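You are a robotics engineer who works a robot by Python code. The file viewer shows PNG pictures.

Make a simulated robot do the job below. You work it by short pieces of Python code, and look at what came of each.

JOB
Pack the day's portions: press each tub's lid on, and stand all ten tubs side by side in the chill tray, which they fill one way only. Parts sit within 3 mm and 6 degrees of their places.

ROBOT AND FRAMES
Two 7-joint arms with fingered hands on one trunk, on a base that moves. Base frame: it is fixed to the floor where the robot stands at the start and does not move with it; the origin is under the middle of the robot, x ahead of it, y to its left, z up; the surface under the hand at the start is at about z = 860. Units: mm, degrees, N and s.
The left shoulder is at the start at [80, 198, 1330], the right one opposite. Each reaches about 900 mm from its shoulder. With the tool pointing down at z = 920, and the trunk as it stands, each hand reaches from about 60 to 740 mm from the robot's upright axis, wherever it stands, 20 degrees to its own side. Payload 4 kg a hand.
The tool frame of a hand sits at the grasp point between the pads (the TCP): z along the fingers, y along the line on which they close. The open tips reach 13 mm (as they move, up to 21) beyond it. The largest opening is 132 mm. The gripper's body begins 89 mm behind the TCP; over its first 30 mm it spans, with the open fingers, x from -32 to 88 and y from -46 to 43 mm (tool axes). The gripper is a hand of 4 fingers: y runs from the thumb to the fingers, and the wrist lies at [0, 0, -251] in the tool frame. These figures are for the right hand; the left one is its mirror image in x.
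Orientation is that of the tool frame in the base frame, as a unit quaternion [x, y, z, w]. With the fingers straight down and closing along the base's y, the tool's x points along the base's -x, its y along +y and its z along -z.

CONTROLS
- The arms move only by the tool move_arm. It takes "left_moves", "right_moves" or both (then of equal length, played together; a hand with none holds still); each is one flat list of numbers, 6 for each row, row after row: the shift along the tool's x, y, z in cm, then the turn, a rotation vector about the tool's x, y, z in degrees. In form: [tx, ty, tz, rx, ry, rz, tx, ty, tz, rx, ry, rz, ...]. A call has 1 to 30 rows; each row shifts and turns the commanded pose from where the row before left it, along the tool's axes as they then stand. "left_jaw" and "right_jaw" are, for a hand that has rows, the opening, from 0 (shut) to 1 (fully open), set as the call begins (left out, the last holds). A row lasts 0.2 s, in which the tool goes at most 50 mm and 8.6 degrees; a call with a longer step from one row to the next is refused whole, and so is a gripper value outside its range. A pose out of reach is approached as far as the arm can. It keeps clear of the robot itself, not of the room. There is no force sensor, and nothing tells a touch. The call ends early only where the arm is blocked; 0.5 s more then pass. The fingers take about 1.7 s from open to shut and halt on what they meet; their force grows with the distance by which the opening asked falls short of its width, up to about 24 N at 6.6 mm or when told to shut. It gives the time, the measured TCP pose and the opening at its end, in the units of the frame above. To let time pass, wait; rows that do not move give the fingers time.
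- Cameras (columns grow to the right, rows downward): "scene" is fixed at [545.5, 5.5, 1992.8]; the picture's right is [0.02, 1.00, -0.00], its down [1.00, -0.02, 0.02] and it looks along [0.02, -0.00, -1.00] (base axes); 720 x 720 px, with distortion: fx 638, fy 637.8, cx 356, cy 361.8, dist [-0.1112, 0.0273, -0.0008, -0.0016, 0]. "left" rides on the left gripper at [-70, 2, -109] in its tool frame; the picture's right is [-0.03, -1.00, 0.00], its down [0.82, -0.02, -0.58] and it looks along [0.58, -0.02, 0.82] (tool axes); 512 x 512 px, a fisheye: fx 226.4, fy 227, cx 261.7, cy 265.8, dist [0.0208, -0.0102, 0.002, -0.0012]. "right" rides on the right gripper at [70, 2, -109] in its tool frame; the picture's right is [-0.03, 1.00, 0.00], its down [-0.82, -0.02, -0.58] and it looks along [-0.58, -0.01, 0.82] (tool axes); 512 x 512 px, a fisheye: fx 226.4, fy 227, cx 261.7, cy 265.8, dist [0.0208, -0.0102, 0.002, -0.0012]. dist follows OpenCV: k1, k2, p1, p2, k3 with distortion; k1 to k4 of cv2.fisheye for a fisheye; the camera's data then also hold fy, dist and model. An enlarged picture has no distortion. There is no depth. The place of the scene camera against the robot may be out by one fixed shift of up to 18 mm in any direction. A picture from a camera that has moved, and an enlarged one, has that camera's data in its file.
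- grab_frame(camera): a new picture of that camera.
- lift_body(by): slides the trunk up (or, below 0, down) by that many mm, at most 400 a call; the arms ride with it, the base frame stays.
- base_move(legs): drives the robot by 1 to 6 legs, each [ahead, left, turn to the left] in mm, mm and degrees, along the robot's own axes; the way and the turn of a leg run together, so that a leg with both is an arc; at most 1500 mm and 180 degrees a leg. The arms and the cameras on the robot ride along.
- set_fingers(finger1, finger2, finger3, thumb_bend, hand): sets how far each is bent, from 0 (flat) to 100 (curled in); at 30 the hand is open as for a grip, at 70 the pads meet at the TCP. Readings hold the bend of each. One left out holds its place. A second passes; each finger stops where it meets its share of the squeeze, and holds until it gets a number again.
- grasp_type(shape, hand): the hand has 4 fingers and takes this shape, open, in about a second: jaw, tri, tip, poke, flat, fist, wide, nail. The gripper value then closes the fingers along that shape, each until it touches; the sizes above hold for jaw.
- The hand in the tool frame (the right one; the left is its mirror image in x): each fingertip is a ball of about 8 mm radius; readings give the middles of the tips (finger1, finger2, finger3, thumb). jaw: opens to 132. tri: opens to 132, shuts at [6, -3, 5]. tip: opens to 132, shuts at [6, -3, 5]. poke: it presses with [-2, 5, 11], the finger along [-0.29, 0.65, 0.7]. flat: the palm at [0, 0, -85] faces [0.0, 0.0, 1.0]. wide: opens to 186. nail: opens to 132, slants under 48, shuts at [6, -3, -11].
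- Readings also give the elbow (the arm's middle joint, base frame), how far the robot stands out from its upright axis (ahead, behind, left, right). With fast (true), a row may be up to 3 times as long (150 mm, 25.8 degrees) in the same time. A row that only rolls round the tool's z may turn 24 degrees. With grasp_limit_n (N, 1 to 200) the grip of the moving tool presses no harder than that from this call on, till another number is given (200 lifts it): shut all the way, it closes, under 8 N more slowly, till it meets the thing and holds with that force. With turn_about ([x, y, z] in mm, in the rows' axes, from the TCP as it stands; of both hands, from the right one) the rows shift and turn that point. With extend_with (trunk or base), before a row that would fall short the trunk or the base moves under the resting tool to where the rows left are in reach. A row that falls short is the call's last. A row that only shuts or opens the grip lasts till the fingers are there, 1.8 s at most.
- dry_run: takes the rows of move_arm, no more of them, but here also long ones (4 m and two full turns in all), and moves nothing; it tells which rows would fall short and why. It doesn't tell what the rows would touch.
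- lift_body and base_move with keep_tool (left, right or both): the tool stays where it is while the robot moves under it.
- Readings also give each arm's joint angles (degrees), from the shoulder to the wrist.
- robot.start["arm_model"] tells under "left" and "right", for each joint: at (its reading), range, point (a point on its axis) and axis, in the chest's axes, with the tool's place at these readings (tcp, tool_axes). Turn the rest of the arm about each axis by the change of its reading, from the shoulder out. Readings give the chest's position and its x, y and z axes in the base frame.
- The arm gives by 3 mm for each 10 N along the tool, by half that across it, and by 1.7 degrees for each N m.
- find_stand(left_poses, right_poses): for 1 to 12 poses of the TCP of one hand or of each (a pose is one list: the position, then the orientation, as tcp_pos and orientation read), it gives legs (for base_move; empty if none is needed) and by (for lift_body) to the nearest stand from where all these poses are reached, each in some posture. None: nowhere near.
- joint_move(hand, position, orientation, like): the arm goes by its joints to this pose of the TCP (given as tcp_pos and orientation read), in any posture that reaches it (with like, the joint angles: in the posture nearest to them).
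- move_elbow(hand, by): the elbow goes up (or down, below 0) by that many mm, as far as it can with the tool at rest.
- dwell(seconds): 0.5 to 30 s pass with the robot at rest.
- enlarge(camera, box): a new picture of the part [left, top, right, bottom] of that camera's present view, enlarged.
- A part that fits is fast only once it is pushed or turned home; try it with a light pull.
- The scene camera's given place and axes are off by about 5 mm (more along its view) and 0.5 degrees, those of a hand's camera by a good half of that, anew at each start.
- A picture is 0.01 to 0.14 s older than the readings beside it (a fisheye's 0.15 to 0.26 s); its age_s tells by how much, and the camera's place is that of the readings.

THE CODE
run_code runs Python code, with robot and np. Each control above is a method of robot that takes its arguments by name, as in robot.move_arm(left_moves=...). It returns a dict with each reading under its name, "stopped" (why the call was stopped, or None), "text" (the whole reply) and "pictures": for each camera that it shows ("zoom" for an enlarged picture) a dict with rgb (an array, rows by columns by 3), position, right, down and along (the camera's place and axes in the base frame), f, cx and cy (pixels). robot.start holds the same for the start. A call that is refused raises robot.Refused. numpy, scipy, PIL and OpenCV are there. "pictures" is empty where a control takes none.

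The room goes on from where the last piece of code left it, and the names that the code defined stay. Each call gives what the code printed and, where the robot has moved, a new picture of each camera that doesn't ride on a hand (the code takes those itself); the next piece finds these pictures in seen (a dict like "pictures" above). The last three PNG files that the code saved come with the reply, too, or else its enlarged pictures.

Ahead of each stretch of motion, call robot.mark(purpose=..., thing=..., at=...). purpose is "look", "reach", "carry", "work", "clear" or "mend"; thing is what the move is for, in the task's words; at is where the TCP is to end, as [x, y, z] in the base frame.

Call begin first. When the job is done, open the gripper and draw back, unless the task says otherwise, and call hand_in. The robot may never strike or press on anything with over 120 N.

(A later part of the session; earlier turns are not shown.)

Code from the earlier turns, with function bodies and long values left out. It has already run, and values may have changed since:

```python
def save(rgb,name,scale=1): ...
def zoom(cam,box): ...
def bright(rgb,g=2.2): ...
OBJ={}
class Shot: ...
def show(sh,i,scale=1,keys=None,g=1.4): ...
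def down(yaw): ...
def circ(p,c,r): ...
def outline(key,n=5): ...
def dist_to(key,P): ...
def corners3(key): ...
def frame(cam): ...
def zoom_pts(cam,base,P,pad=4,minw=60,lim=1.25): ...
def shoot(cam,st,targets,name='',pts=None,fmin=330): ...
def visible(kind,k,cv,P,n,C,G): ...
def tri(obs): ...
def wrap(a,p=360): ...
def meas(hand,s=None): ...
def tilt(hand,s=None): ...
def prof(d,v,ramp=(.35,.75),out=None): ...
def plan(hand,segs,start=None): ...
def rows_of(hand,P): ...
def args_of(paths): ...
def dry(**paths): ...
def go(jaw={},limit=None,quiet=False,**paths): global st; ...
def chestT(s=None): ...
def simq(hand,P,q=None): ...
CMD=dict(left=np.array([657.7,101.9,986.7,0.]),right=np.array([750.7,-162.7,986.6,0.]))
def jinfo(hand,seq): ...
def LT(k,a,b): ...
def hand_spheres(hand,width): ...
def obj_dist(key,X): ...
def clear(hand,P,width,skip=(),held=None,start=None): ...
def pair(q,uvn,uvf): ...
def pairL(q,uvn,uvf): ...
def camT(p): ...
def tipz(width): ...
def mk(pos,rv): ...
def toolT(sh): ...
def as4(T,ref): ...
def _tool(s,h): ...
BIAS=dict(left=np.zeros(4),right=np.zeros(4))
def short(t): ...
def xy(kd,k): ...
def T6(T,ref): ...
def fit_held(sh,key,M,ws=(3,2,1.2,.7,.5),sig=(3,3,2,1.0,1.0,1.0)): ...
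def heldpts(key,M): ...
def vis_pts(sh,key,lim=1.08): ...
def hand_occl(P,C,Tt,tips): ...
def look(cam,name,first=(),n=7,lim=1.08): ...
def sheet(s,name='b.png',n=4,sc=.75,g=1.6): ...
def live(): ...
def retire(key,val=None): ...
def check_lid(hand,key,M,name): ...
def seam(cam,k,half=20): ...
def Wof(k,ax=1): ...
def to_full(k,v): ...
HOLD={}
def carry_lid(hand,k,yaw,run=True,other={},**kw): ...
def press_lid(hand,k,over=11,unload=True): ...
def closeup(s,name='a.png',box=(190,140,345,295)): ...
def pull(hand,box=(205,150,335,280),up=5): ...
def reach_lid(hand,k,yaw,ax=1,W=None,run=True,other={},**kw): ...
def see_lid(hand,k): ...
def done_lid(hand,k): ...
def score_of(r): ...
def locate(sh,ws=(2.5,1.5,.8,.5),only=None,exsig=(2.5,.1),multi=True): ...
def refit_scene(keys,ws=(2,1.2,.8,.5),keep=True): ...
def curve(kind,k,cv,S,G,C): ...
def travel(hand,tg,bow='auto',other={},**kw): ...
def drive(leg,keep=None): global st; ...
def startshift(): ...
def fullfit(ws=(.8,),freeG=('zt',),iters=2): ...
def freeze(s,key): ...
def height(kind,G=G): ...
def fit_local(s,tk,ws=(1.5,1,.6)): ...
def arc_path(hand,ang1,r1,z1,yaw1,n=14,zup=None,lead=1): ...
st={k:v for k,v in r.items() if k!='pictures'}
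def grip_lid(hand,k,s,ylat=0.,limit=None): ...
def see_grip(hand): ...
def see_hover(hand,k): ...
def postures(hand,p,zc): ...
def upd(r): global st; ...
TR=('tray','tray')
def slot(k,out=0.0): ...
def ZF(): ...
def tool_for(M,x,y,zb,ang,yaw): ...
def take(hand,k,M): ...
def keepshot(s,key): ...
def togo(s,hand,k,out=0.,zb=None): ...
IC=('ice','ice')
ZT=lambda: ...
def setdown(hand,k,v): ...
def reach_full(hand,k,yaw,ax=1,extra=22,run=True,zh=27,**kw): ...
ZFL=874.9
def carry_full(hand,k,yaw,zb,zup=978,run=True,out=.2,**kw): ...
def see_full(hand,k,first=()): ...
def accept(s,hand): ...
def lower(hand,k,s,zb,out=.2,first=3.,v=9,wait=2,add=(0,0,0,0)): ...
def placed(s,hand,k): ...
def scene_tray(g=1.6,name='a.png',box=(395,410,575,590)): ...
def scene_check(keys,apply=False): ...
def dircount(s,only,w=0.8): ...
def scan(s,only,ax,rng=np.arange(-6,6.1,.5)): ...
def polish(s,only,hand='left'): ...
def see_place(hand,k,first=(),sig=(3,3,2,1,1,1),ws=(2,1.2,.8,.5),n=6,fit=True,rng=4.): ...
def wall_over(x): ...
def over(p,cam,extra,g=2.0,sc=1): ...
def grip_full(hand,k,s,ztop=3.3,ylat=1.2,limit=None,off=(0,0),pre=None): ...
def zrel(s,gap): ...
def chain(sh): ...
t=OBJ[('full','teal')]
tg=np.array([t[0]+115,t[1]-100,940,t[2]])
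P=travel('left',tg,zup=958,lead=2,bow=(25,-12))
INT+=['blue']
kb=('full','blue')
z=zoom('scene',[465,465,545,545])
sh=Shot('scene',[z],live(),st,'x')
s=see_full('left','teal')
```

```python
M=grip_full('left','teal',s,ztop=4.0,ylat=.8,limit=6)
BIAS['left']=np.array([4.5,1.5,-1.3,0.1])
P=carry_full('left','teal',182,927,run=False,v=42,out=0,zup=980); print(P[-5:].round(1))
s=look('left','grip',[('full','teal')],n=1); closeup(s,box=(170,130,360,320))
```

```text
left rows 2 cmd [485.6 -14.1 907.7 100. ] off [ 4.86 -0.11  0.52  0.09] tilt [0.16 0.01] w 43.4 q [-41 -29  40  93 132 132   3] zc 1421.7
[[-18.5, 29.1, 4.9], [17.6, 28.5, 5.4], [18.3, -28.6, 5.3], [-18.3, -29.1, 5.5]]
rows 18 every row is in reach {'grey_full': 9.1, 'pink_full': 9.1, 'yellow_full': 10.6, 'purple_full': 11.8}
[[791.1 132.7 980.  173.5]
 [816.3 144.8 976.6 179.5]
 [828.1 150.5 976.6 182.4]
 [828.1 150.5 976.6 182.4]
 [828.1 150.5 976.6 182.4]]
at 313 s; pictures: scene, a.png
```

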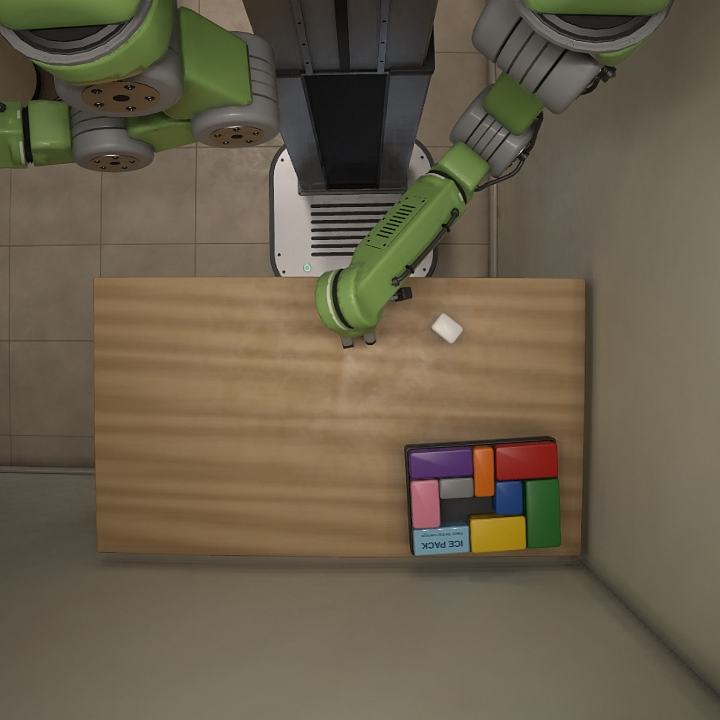

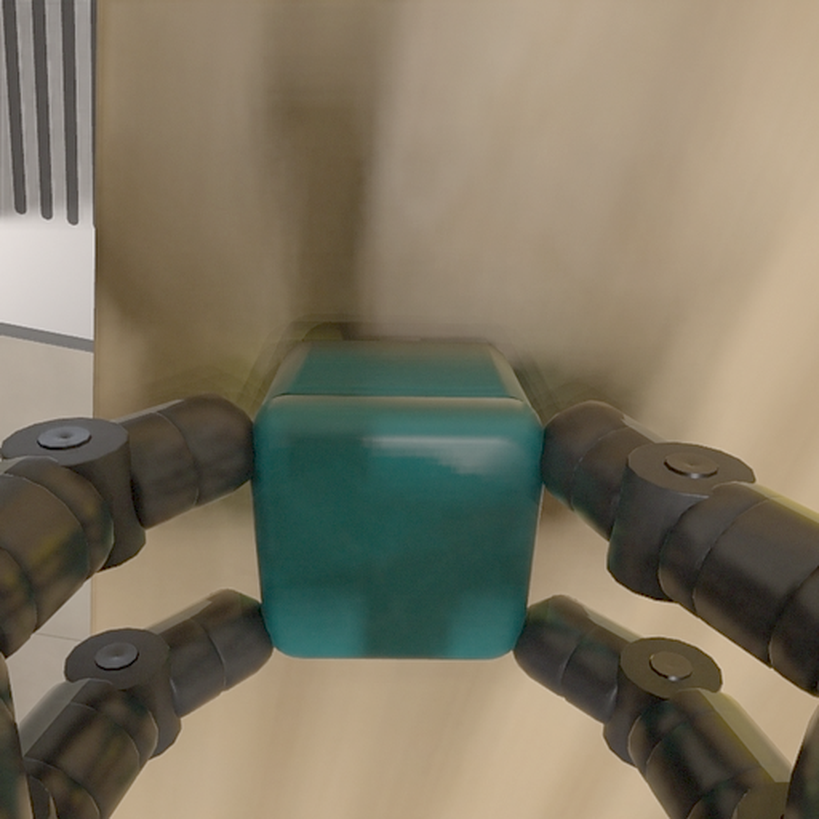

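```python
P=carry_full('left','teal',182,927,v=42,out=0,zup=980)
NB=[('full','grey'),('full','pink'),('full','purple'),('full','orange'),IC,('full','blue')]
s=see_place('left','teal',NB); print(togo(s,'left','teal',0,ZFL).round(2))
sheet(s)
```

```text
rows 18 every row is in reach {'grey_full': 9.1, 'pink_full': 9.1, 'yellow_full': 10.6, 'purple_full': 11.8}
left rows 18 cmd [828.1 150.5 976.6 182.4] off [ 4.93 -0.45 -1.09 -0.18] tilt [-0.11 -0.12] w 43.1 q [ -3  38  13  50 136 126  51] zc 1417.8
locate place_teal n 1471 med 0.3 extra [-1.17 -1.    0.71  0.19  0.11 -0.03] bias [ 3.41 -1.21 -0.83  0.06] tilt [-0.21  0.1 ] scores [521, 390, 261, 329, 427, 528, 323, 392, 483]
scan 1 best 0.0 [209, 260, 211, 185, 173, 203, 189, 163, 494, 201, 68, 78, 55, 45, 31, 35, 29]
scan 0 best 0.0 [245, 273, 414, 377, 441, 438, 346, 429, 699, 415, 217, 312, 332, 285, 238, 163, 128]
polish n 1469 med 0.29 extra [-1.16 -1.    0.71  0.19  0.11 -0.03] bias [ 3.41 -1.21 -0.83  0.06]
held ('full', 'teal') n 137 med 0.51 in tool [ 3.26  0.78 48.72] rot [-0.22 -0.29  0.06] world [ 834.58  148.69 -177.64  927.02   -0.13    0.5 ] sd [0.4  0.43 0.53 0.29 0.63 0.91]
[ -2.17   2.41 -52.12   0.09]
at 316 s; pictures: scene, b.png
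```

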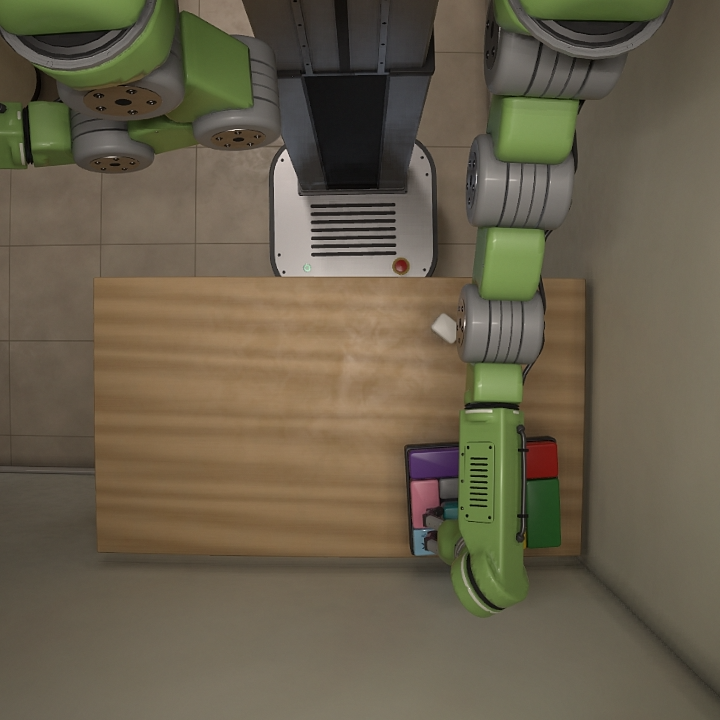

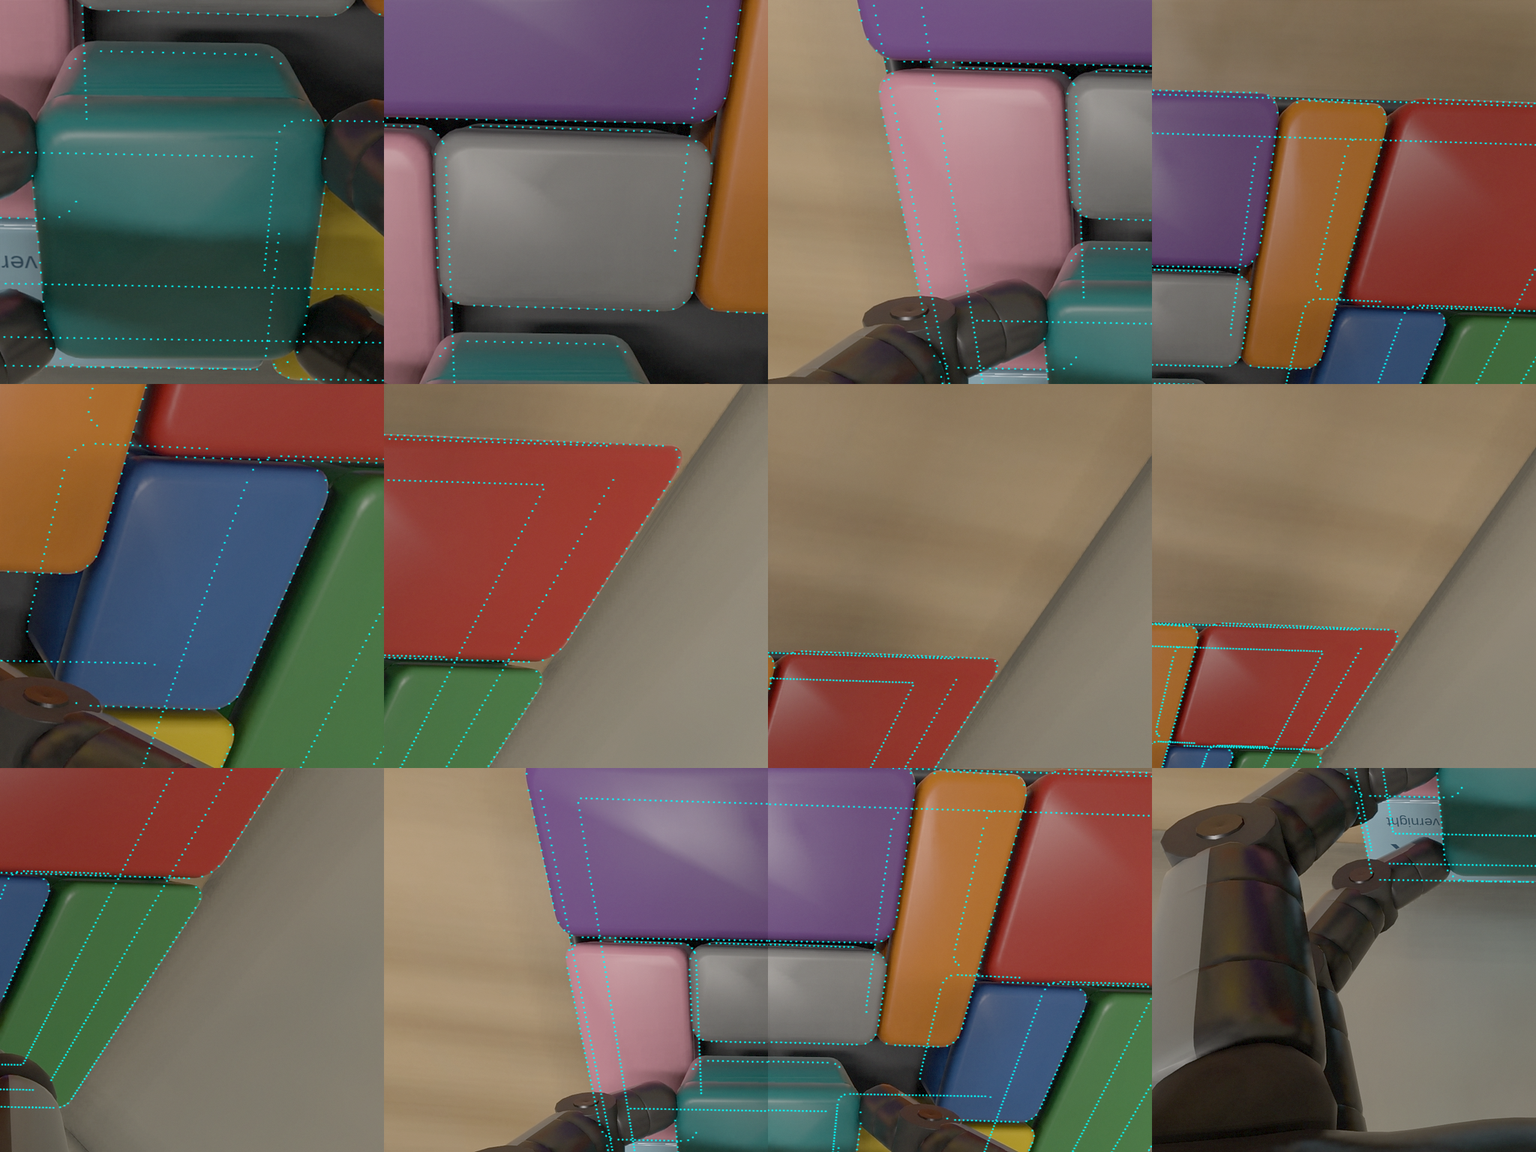

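```python
key,M0=HOLD['left']
for dx in (0,.8):
    M1=M0.copy(); M1[0,3]+=dx; s.M=fit_held(s,key,M1,ws=(1.2,.8,.6,.5))
print(togo(s,'left','teal',0,ZFL).round(2)); save(show(s,0,1.8,g=2),'a.png')
```

```text
held ('full', 'teal') n 164 med 0.26 in tool [ 1.23  0.97 48.94] rot [-0.51  0.03 -0.68] world [832.56 148.41 183.09 926.81  -0.4    0.17] sd [0.2  0.37 0.46 0.26 0.57 0.59]
held ('full', 'teal') n 164 med 0.26 in tool [ 1.23  0.97 48.95] rot [-0.51  0.03 -0.68] world [832.57 148.41 183.1  926.8   -0.4    0.16] sd [0.2  0.37 0.46 0.25 0.57 0.59]
[ -0.03   2.59 -51.9   -0.64]
at 316 s; pictures: a.png
```

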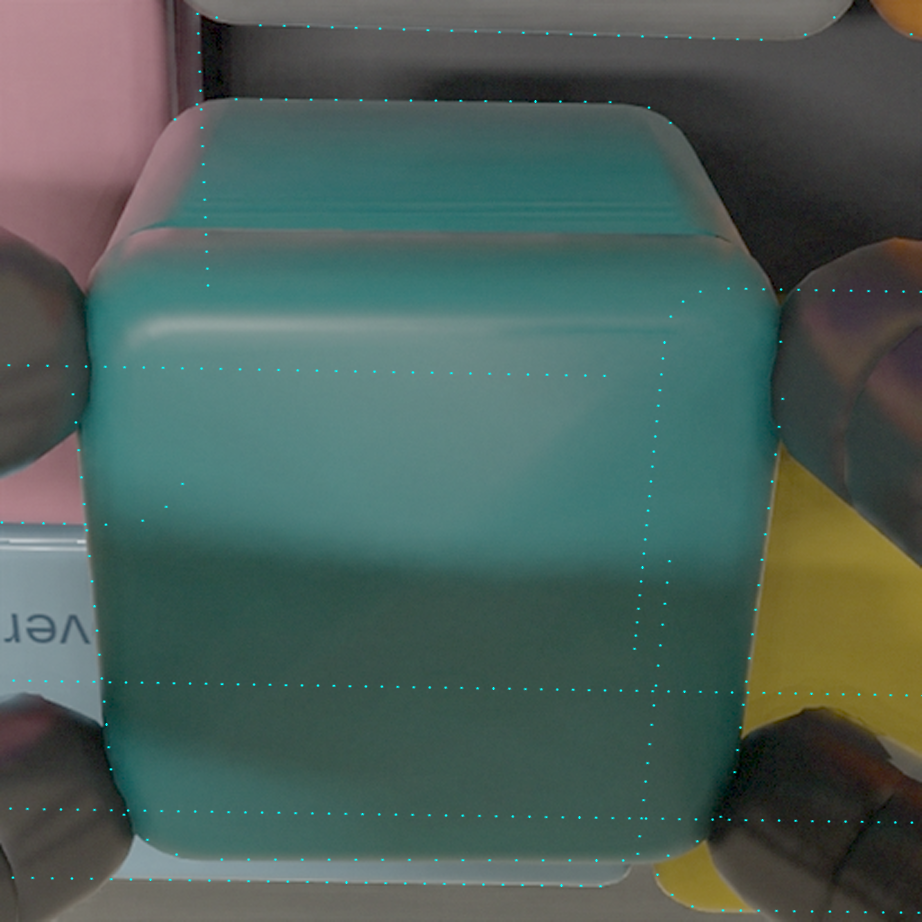

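```python
lower('left','teal',s,zrel(s,7.0),out=0,v=10,add=(-0.2,-0.2,0,0))
s=see_place('left','teal',NB,fit=False,rng=2.5); print(togo(s,'left','teal',0,ZFL).round(2),'tips above',toolT(s)[2,3]-15.3-ZFL-height('full'))
closeup(s,box=(170,130,360,320)); save(show(s,0,1.6,g=1.8),'b.png')
```

```text
d [ -0.23   2.39 -34.26  -0.64]
left rows 9 cmd [827.8 152.8 942.3 181.7] off [ 4.06 -1.84 -1.12  0.12] tilt [0.11 0.  ] w 43.1 q [ -3  39   8  48 140 118  55] zc 1417.8
locate place_teal n 962 med 0.35 extra [-0.67  0.04 -0.26  0.01  0.04  0.07] bias [ 3.32 -0.96 -0.86  0.15] tilt [0.17 0.09] scores [325, 325, 327, 264, 241, 324, 217, 227, 324]
scan 1 best 0.0 [108, 112, 173, 133, 109, 282, 109, 100, 73, 59, 37]
scan 0 best 0.0 [245, 208, 289, 150, 255, 496, 330, 244, 228, 257, 261]
polish n 968 med 0.37 extra [-0.66  0.03 -0.25  0.01  0.04  0.07] bias [ 3.32 -0.96 -0.86  0.14]
held ('full', 'teal') n 97 med 0.64 in tool [ 0.26  1.11 47.84] rot [-0.74 -0.03 -0.83] world [ 831.61  150.85 -177.31  893.62   -0.65   -0.17] sd [0.44 0.43 0.5  0.24 0.65 0.95]
[  0.11  -0.03 -17.62  -0.08] tips above 6.977695967353526
at 319 s; pictures: scene, a.png, b.png
```

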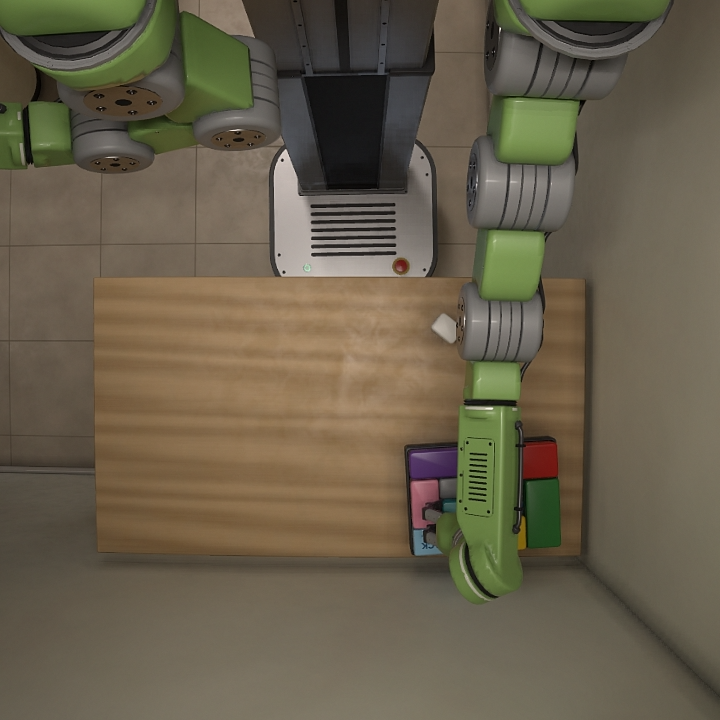

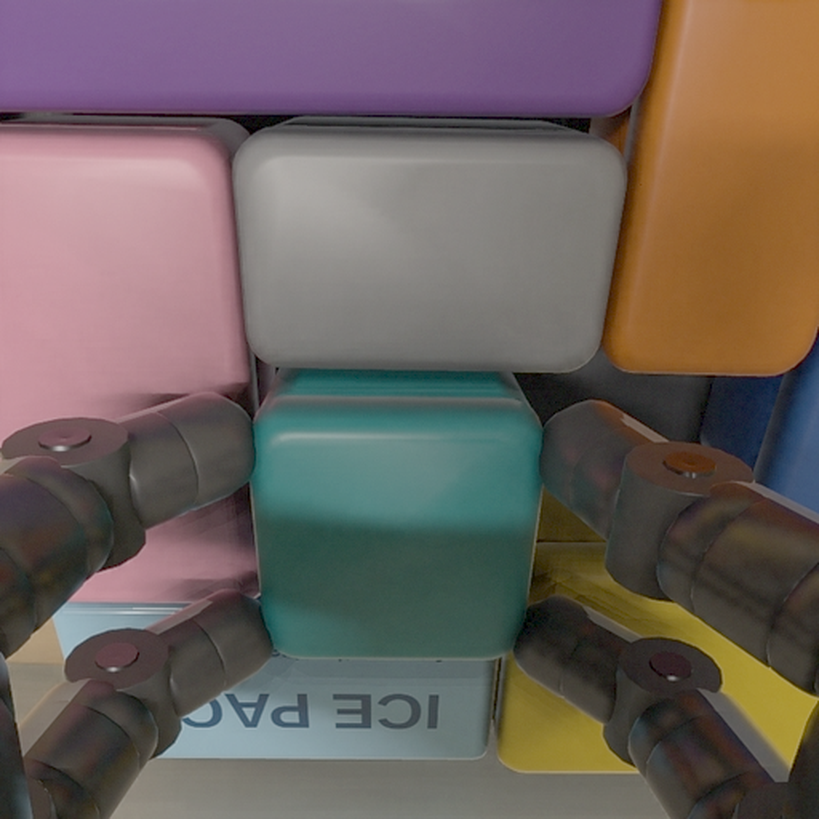

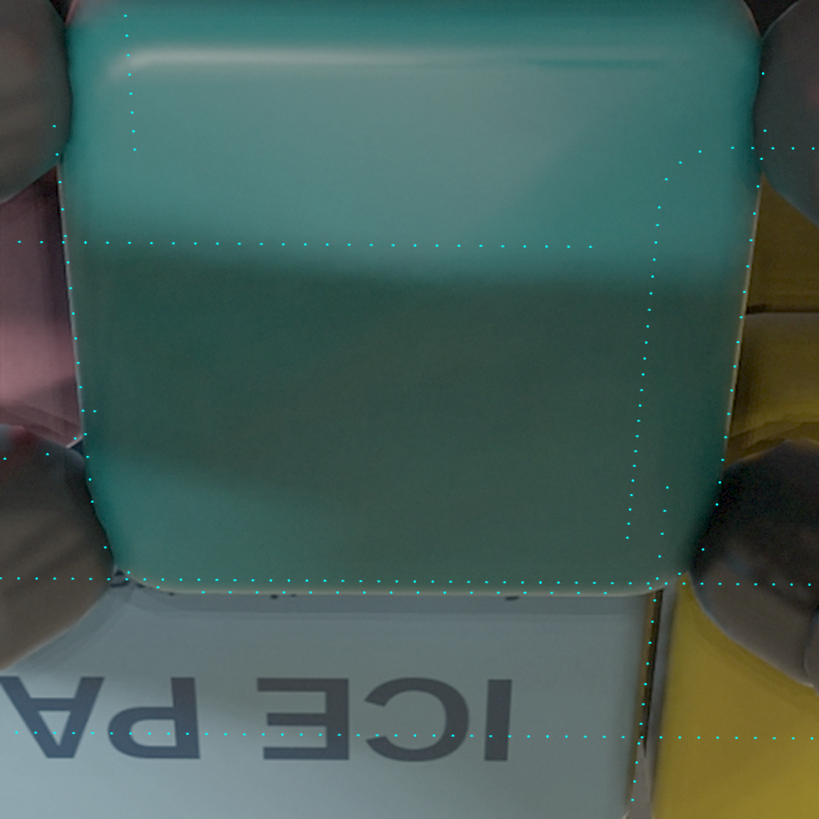

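```python
d=togo(s,'left','teal',0,zrel(s,2.8))+[-.2,-.3,0,0]; v=T6(toolT(s)@s.M,2.45); accept(s,'left'); c=CMD['left'].copy(); print(d.round(2))
robot.mark(purpose='carry',thing='teal tub',at=[float(x) for x in (c+d+BIAS['left'])[:3]])
go(left=[c+d*.6,c+d,c+d])
setdown('left','teal',v[:3]+[d[0],d[1],d[3]]); OBJ[('full','teal')][2]=2.45+wrap(OBJ[('full','teal')][2]-2.45,90)
BIAS['left']=np.array([3.2,-0.5,-0.8,0.1])
P,W=reach_full('left','white',231,ax=1,extra=24,zup=956,lead=2,run=False); print(P[-4:].round(1))
assert 'every row' in dry(left=P) and 'every row' in dry(left=list(P)+[P[-1]-[0,0,26,0]])
P,W=reach_full('left','white',231,ax=1,extra=24,zup=956,lead=2)
s=see_full('left','white'); print(s.ok); sheet(s)
INT+=['teal']
r=scene_check([('full',k) for k in INT])
sh=scene_tray()
```

```text
[-0.09 -0.33 -4.18 -0.08]
left rows 3 cmd [827.8 152.5 938.1 181.6] off [ 3.85 -2.01  0.66  0.2 ] tilt [0.11 0.  ] w 43.2 q [ -3  39   8  48 141 117  56] zc 1417.8
W 58.7 rows 17 every row is in reach {'orange_full': 11.6, 'pink_full': 11.6, 'grey_full': 12.2, 'teal_full': 14.6}
at grip {'white_full': 9.2, 'tray_tray': 146.4, 'purple_full': 147.6, 'orange_full': 157.8}
[[518.  144.4 934.  230.9]
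 [518.  144.4 931.  230.9]
 [518.  144.4 931.  230.9]
 [518.  144.4 931.  230.9]]
W 58.7 rows 17 every row is in reach {'orange_full': 11.6, 'pink_full': 11.6, 'grey_full': 12.2, 'teal_full': 14.6}
at grip {'white_full': 9.2, 'tray_tray': 146.4, 'purple_full': 147.6, 'orange_full': 157.8}
left rows 17 cmd [518.  144.4 931.  230.9] off [ 3.49 -1.17 -1.17 -0.16] tilt [-0.15  0.05] w 58.2 q [ -8 -27  26 112 123 144  92] zc 1425.0
locate at_white n 219 med 0.34 extra [-0.38 -0.68 -1.32 -0.01  0.03  0.07] bias [ 2.   -2.96 -2.36 -0.08] tilt [-0.13  0.13] scores [69, 70, 40, 70, 75, 70, 68, 52, 68]
local ('full', 'white') [ 0.01  0.02 -0.05] n 63 med 0.31
True
grey change [-0.96  0.58 -2.77] vs slot [-1.04 -0.81 -3.2 ] n 25 med 0.63
green change [-0.12  0.01 -0.  ] vs slot [ 0.31  0.83 -0.25] n 81 med 0.18
red change [ 0.02 -0.14  0.12] vs slot [-1.    0.1  -0.17] n 125 med 0.19
purple change [0.45 0.29 0.7 ] vs slot [-0.7  -0.4   1.05] n 106 med 0.71
yellow change [0.12 0.11 0.05] vs slot [0.61 0.4  0.18] n 90 med 0.23
pink change [-0.05 -0.42  0.15] vs slot [ 0.11 -0.82 -0.12] n 93 med 0.45
orange change [-0.04  0.29  0.35] vs slot [ 0.1  -1.3  -0.58] n 64 med 0.21
blue change [ 0.01  0.03 -0.05] vs slot [-1.13 -2.78 -1.01] n 54 med 0.19
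teal change [ 0.51 -0.21  1.67] vs slot [ 0.39 -0.67  1.67] n 37 med 0.3
at 325 s; pictures: scene, b.png, a.png
```

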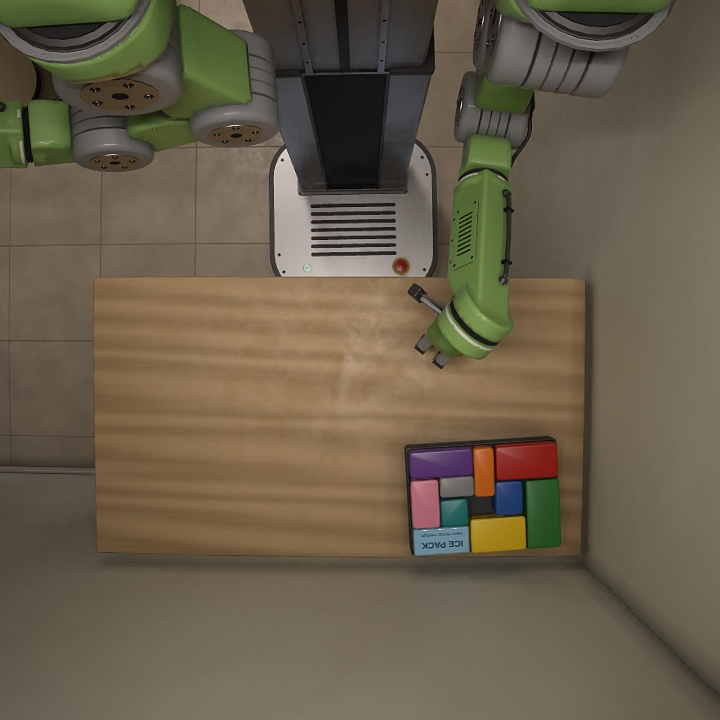

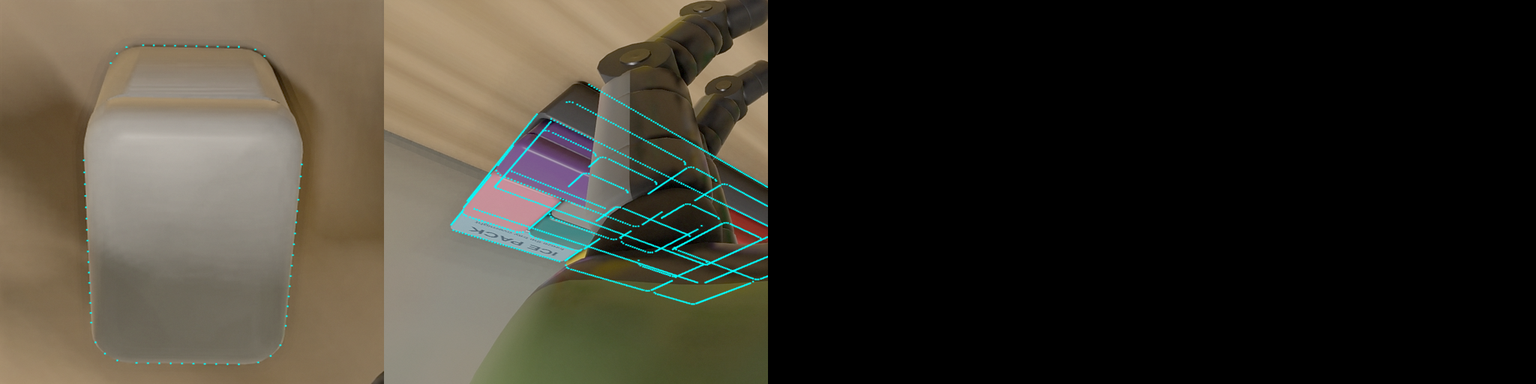

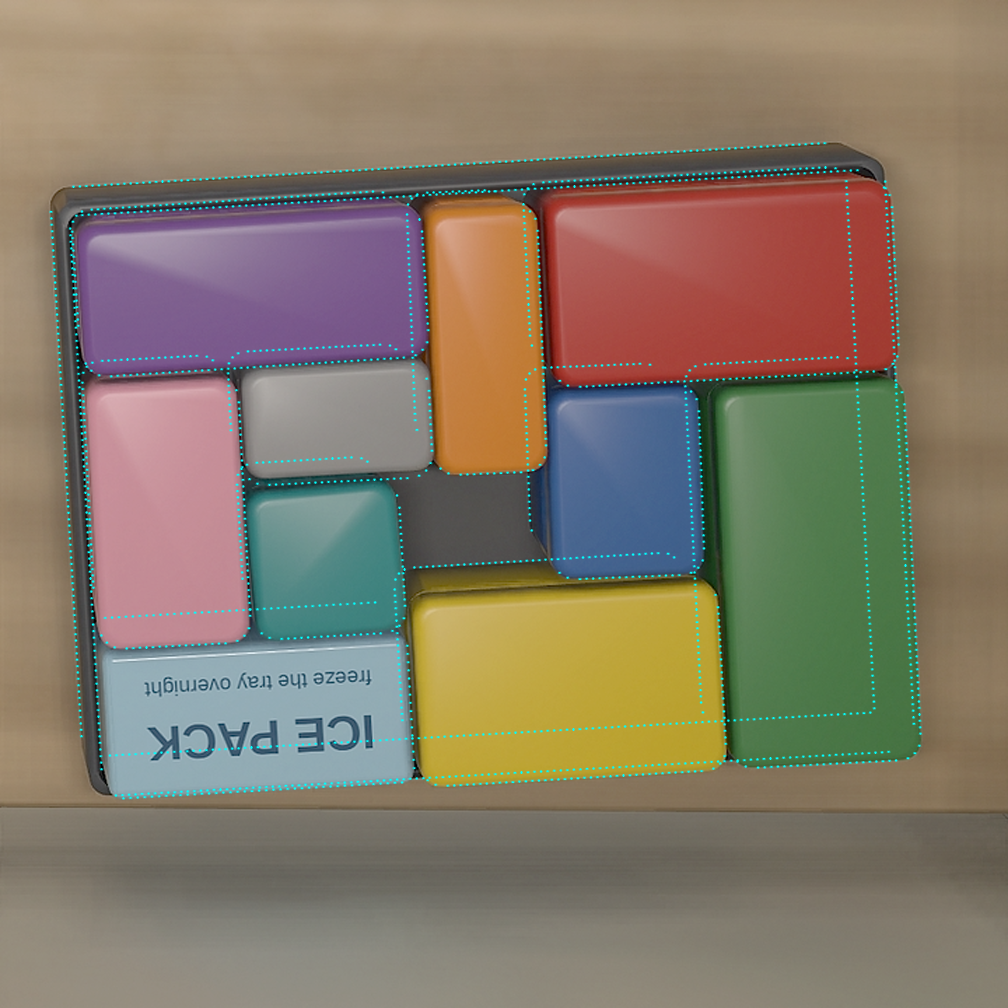

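```python
OBJ[('full','grey')][0]-=2.2
for _ in range(2): r=scene_check([('full',k) for k in ('grey','teal','orange','blue')],apply=True)
z=zoom('scene',[430,462,520,552]); sh=Shot('scene',[z],live(),st,'x'); save(np.hstack([np.clip(z['rgb']*1.7,0,255).astype(np.uint8),show(sh,0,1,g=1.7)]),'a.png')
def ij(k):
    v=OBJ[('full',k)]; sl=slot(k); a=np.radians(OBJ[TR][2]-90); d=v[:2]-sl[:2]
    return np.array([np.cos(a)*d[0]+np.sin(a)*d[1],-np.sin(a)*d[0]+np.cos(a)*d[1],wrap(v[2]-sl[2],90)])
for k in INT: print(k,ij(k).round(2))
```

```text
grey change [0.03 0.88 0.29] vs slot [-2.25 -0.51 -0.14] n 28 med 0.17
teal change [ 0.52 -0.21  1.71] vs slot [ 0.4  -0.66  1.71] n 36 med 0.29
orange change [-0.04  0.29  0.37] vs slot [ 0.11 -1.3  -0.56] n 64 med 0.22
blue change [ 0.01  0.03 -0.05] vs slot [-1.13 -2.78 -1.  ] n 54 med 0.2
grey change [-0.    0.04  0.01] vs slot [-2.25 -0.47 -0.13] n 29 med 0.18
teal change [0.96 0.04 0.22] vs slot [ 1.36 -0.62  1.93] n 37 med 0.33
orange change [-0.    0.    0.04] vs slot [ 0.1  -1.3  -0.53] n 63 med 0.21
blue change [-0.    0.01 -0.03] vs slot [-1.13 -2.78 -1.03] n 54 med 0.19
grey [-2.27 -0.38 -0.13]
green [ 0.47  0.8  -0.25]
red [-1.01  0.28 -0.3 ]
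purple [-1.18 -0.64  0.35]
yellow [0.51 0.27 0.12]
pink [ 0.15 -0.4  -0.26]
orange [ 0.05 -1.31 -0.53]
blue [-1.25 -2.73 -1.03]
teal [ 1.33 -0.68  1.93]
at 325 s; pictures: a.png
```

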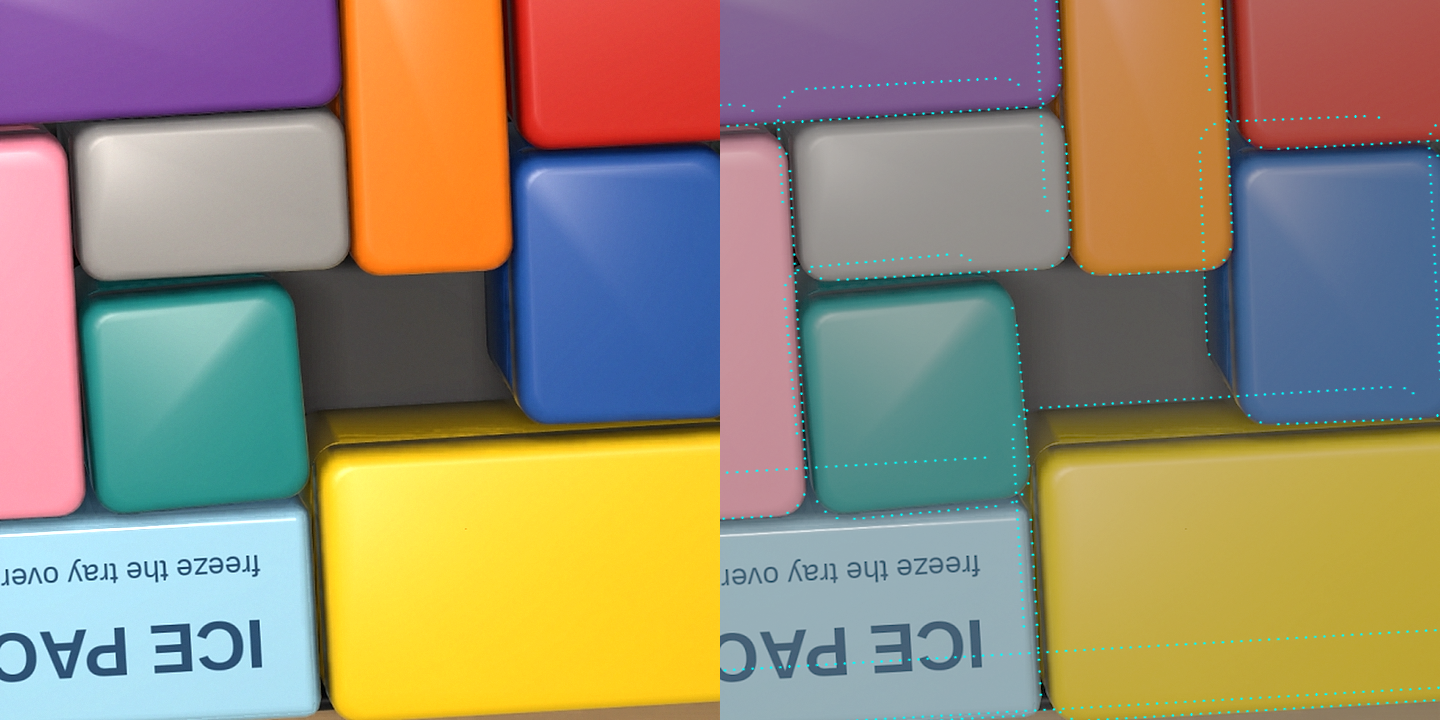

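```python
OBJ[('full','teal')][:3]=slot('teal')+[.35,-.65,1.8]
M=grip_full('left','white',s,ztop=4.3,ylat=.9,limit=8)
BIAS['left']=np.array([3.4,-1.0,-1.0,0.1])
key,M=HOLD['left']; sl=slot('white')+[0.3,-1.4,0]; tg=tool_for(M,sl[0],sl[1],926.5,sl[2],272)
P=travel('left',tg,zup=980,v=42); P=np.array(list(P)+[P[-1]]*2)
print(len(P),short(dry(left=P)),clear('left',P,31,skip=[key],held=heldpts(key,M)))
s=look('left','grip',[key],n=1); closeup(s,box=(170,130,360,320))
```

```text
left rows 2 cmd [518.5 147.4 909.8 231.1] off [ 4.37 -1.92 -1.64 -0.3 ] tilt [-0.15  0.05] w 32.4 q [ -7 -25  21 112 126 140  94] zc 1418.9
[[-17.8, 21.4, 4.5], [18.2, 22.2, 4.6], [17.7, -23.4, 5.2], [-18.5, -24.4, 4.7]]
16 every row is in reach {'orange_full': 8.3, 'blue_full': 8.3, 'grey_full': 8.4, 'teal_full': 8.5}
at 328 s; pictures: scene, a.png
```

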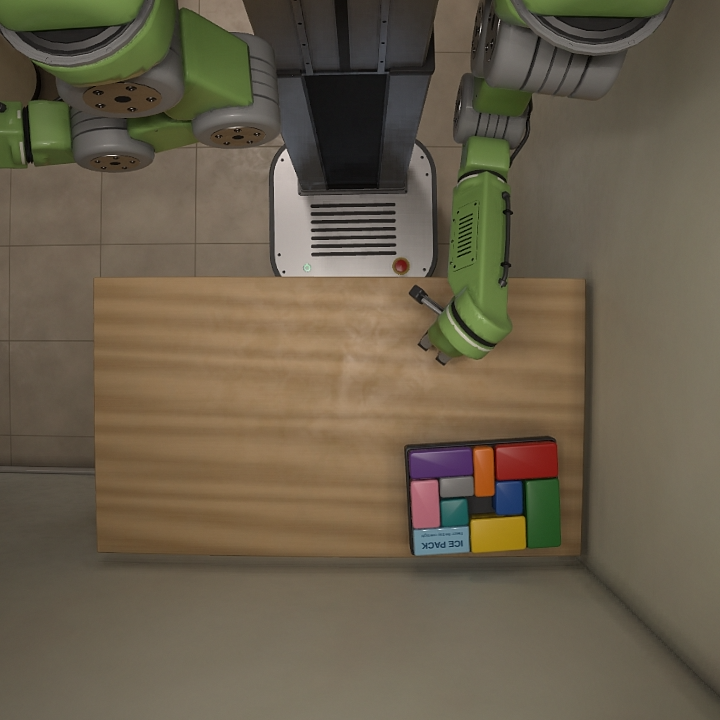

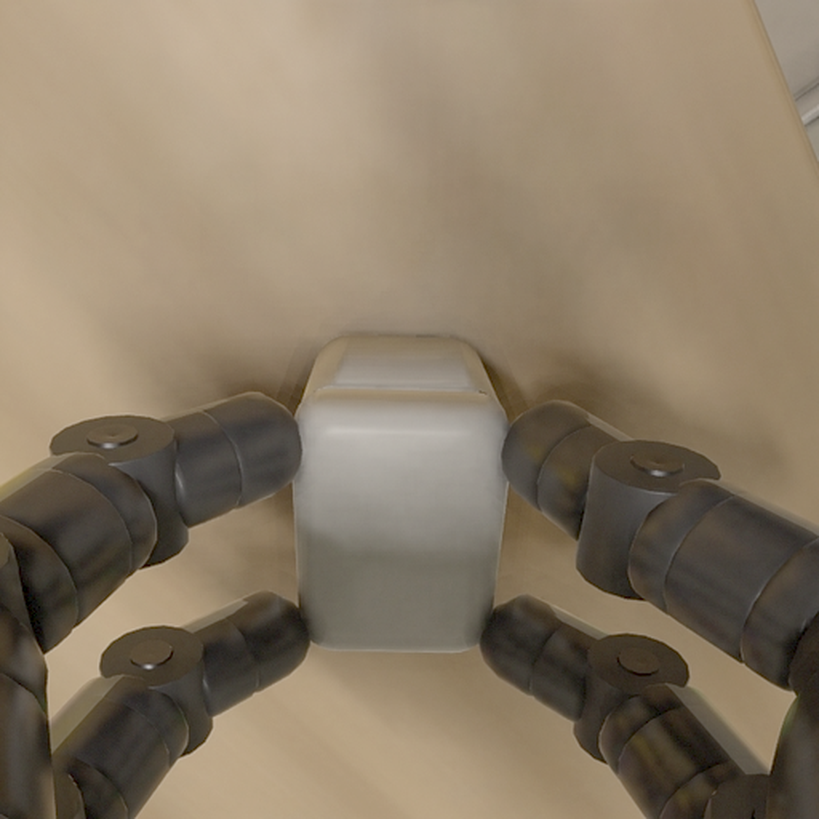

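```python
robot.mark(purpose='carry',thing='white tub',at=[float(x) for x in tg[:3]]); go(left=P)
NB=[('full','teal'),('full','grey'),('full','blue'),('full','pink'),IC,('full','green')]
_fh=fit_held
def fit_held(sh,key,M,ws=(1.6,1.1,.8,.6,.5),sig=(3,3,2,1,1,1)): return _fh(sh,key,M,ws=ws,sig=sig)
s=see_place('left','white',NB); print(togo(s,'left','white',0,ZFL).round(2))
sheet(s); save(show(s,0,1.6,g=1.5),'a.png')
```

```text
left rows 16 cmd [820.6 198.4 976.1 272.4] off [ 2.65 -1.71 -0.39 -0.09] tilt [0.08 0.08] w 32.4 q [  2  39   5  58 135 127 135] zc 1427.8
locate place_white n 1053 med 0.44 extra [ 0.11 -0.94  0.97  0.09  0.18  0.07] bias [ 3.99 -2.42 -0.95 -0.04] tilt [-0.23  0.2 ] scores [354, 357, 349, 268, 273, 364, 235, 264, 357]
scan 1 best 0.0 [229, 260, 184, 268, 270, 223, 155, 152, 405, 196, 84, 108, 93, 53, 94, 90, 95]
scan 0 best 0.0 [106, 138, 138, 108, 254, 229, 170, 217, 420, 211, 216, 193, 123, 151, 161, 129, 153]
polish n 1052 med 0.43 extra [ 0.15 -0.94  0.97  0.09  0.19  0.08] bias [ 4.01 -2.42 -0.95 -0.04]
held ('full', 'white') n 156 med 0.2 in tool [ 0.12  0.41 49.17] rot [-0.33  0.7   0.45] world [824.76 196.3   91.87 925.97   0.91  -0.06] sd [0.37 0.22 0.46 0.29 0.58 0.56]
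[ -0.19   2.9  -51.06   0.59]
at 331 s; pictures: scene, b.png, a.png
```

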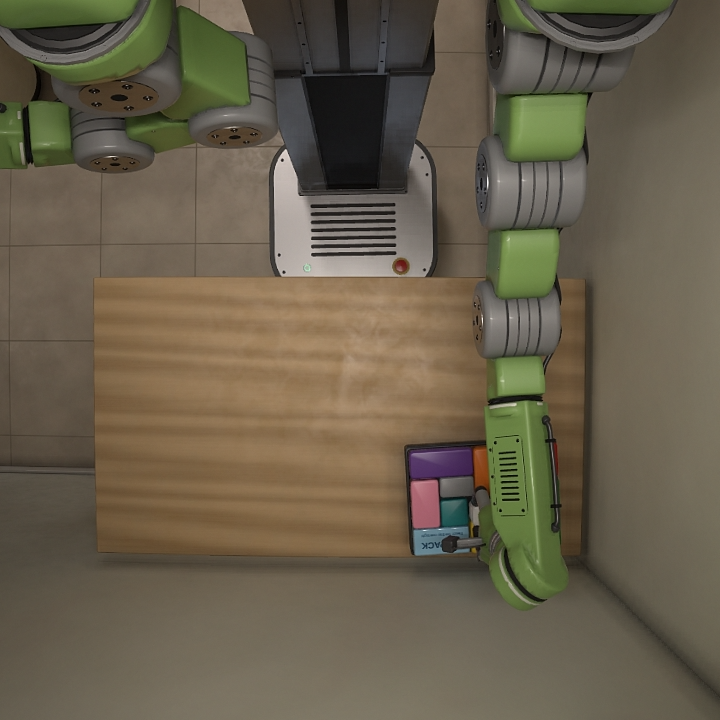

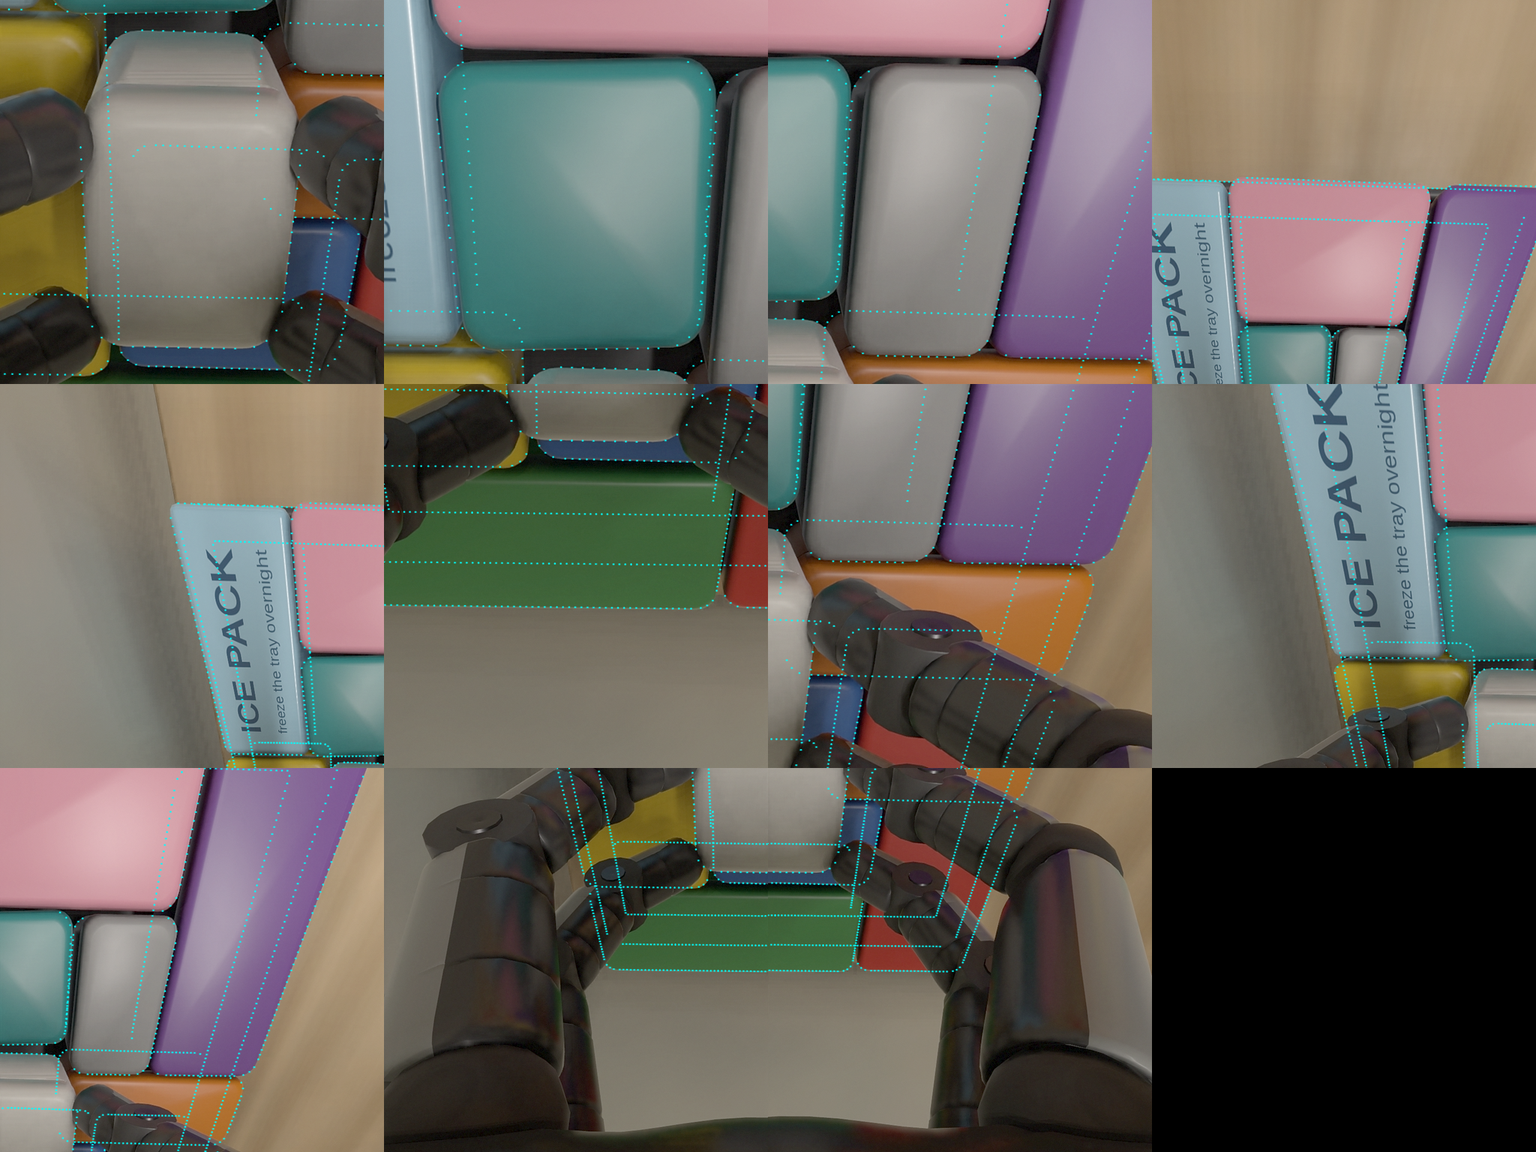

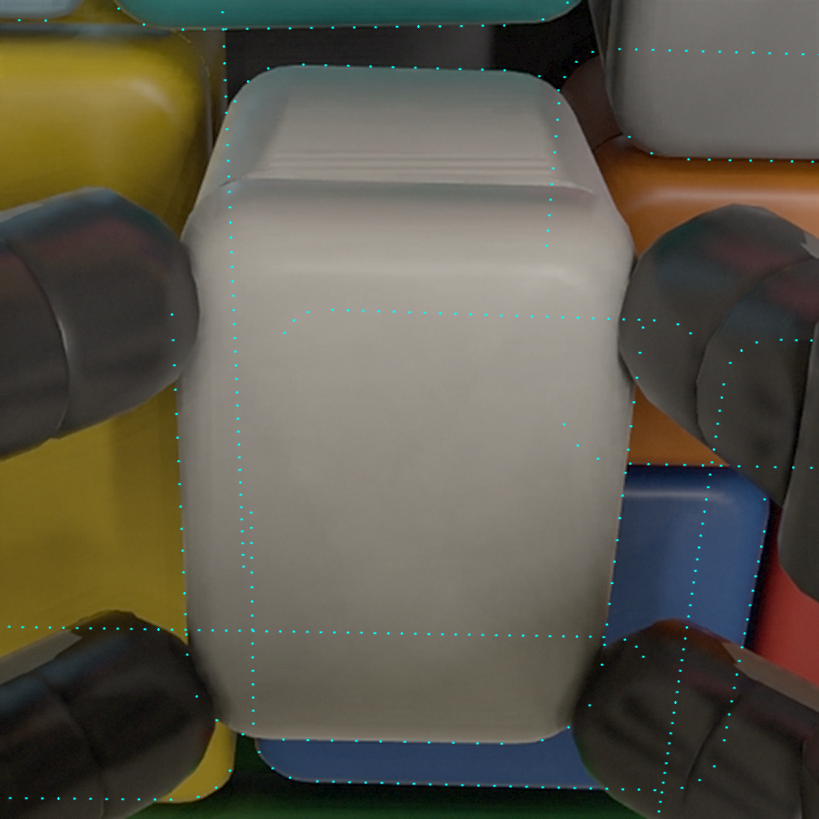

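```python
d=togo(s,'left','white',0,zrel(s,6.5)); accept(s,'left'); c=CMD['left'].copy(); H=-d[2]; print(d.round(2))
def at(j,dz,i=0.25): return c+np.array([d[0]+i-0.043*j,d[1]+j,-dz,d[3]])
P=[c+(at(-1.5,3)-c)*[.7,.7,.3,.7],at(-1.5,2.5),at(-1.5,7),at(-1.5,13),at(-1.3,20),at(-0.6,27),at(0.4,H-1.5),at(1.3,H),at(2.0,H),at(2.0,H),at(2.0,H)]
robot.mark(purpose='carry',thing='white tub',at=[float(x) for x in (P[-1]+BIAS['left'])[:3]])
go(left=P)
OBJ[kb][1]+=3.0
s=see_place('left','white',NB,fit=False,rng=2.5); print(togo(s,'left','white',0,ZFL).round(2),'tips above',toolT(s)[2,3]-15.3-ZFL-height('full'))
sheet(s); closeup(s,box=(170,130,360,320))
```

```text
[ -0.19   2.9  -34.15   0.59]
left rows 11 cmd [820.5 203.3 941.9 272.9] off [ 3.97 -1.81 -1.04 -0.19] tilt [-0.08  0.08] w 32.4 q [  2  40   1  54 140 118 141] zc 1427.8
locate place_white n 1182 med 0.59 extra [ 1.51 -1.72 -1.2   0.19  0.01 -0.04] bias [ 4.33 -3.19 -1.55 -0.22] tilt [-0.12  0.22] scores [347, 349, 346, 241, 267, 336, 188, 248, 296]
scan 1 best 0.0 [147, 175, 232, 190, 336, 460, 296, 163, 186, 181, 163]
scan 0 best 0.0 [77, 155, 139, 88, 196, 429, 195, 225, 205, 157, 204]
polish n 1187 med 0.62 extra [ 1.46 -1.74 -1.16  0.19 -0.01 -0.05] bias [ 4.32 -3.21 -1.53 -0.22]
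held ('full', 'white') n 87 med 0.16 in tool [ 0.02  0.5  49.11] rot [-0.53  0.67  0.44] world [825.26 200.33  92.27 891.3    0.91  -0.39] sd [0.39 0.49 0.41 0.26 0.95 0.59]
[ -0.54  -1.22 -16.34   0.18] tips above 5.926449398665369
at 334 s; pictures: scene, b.png, a.png
```

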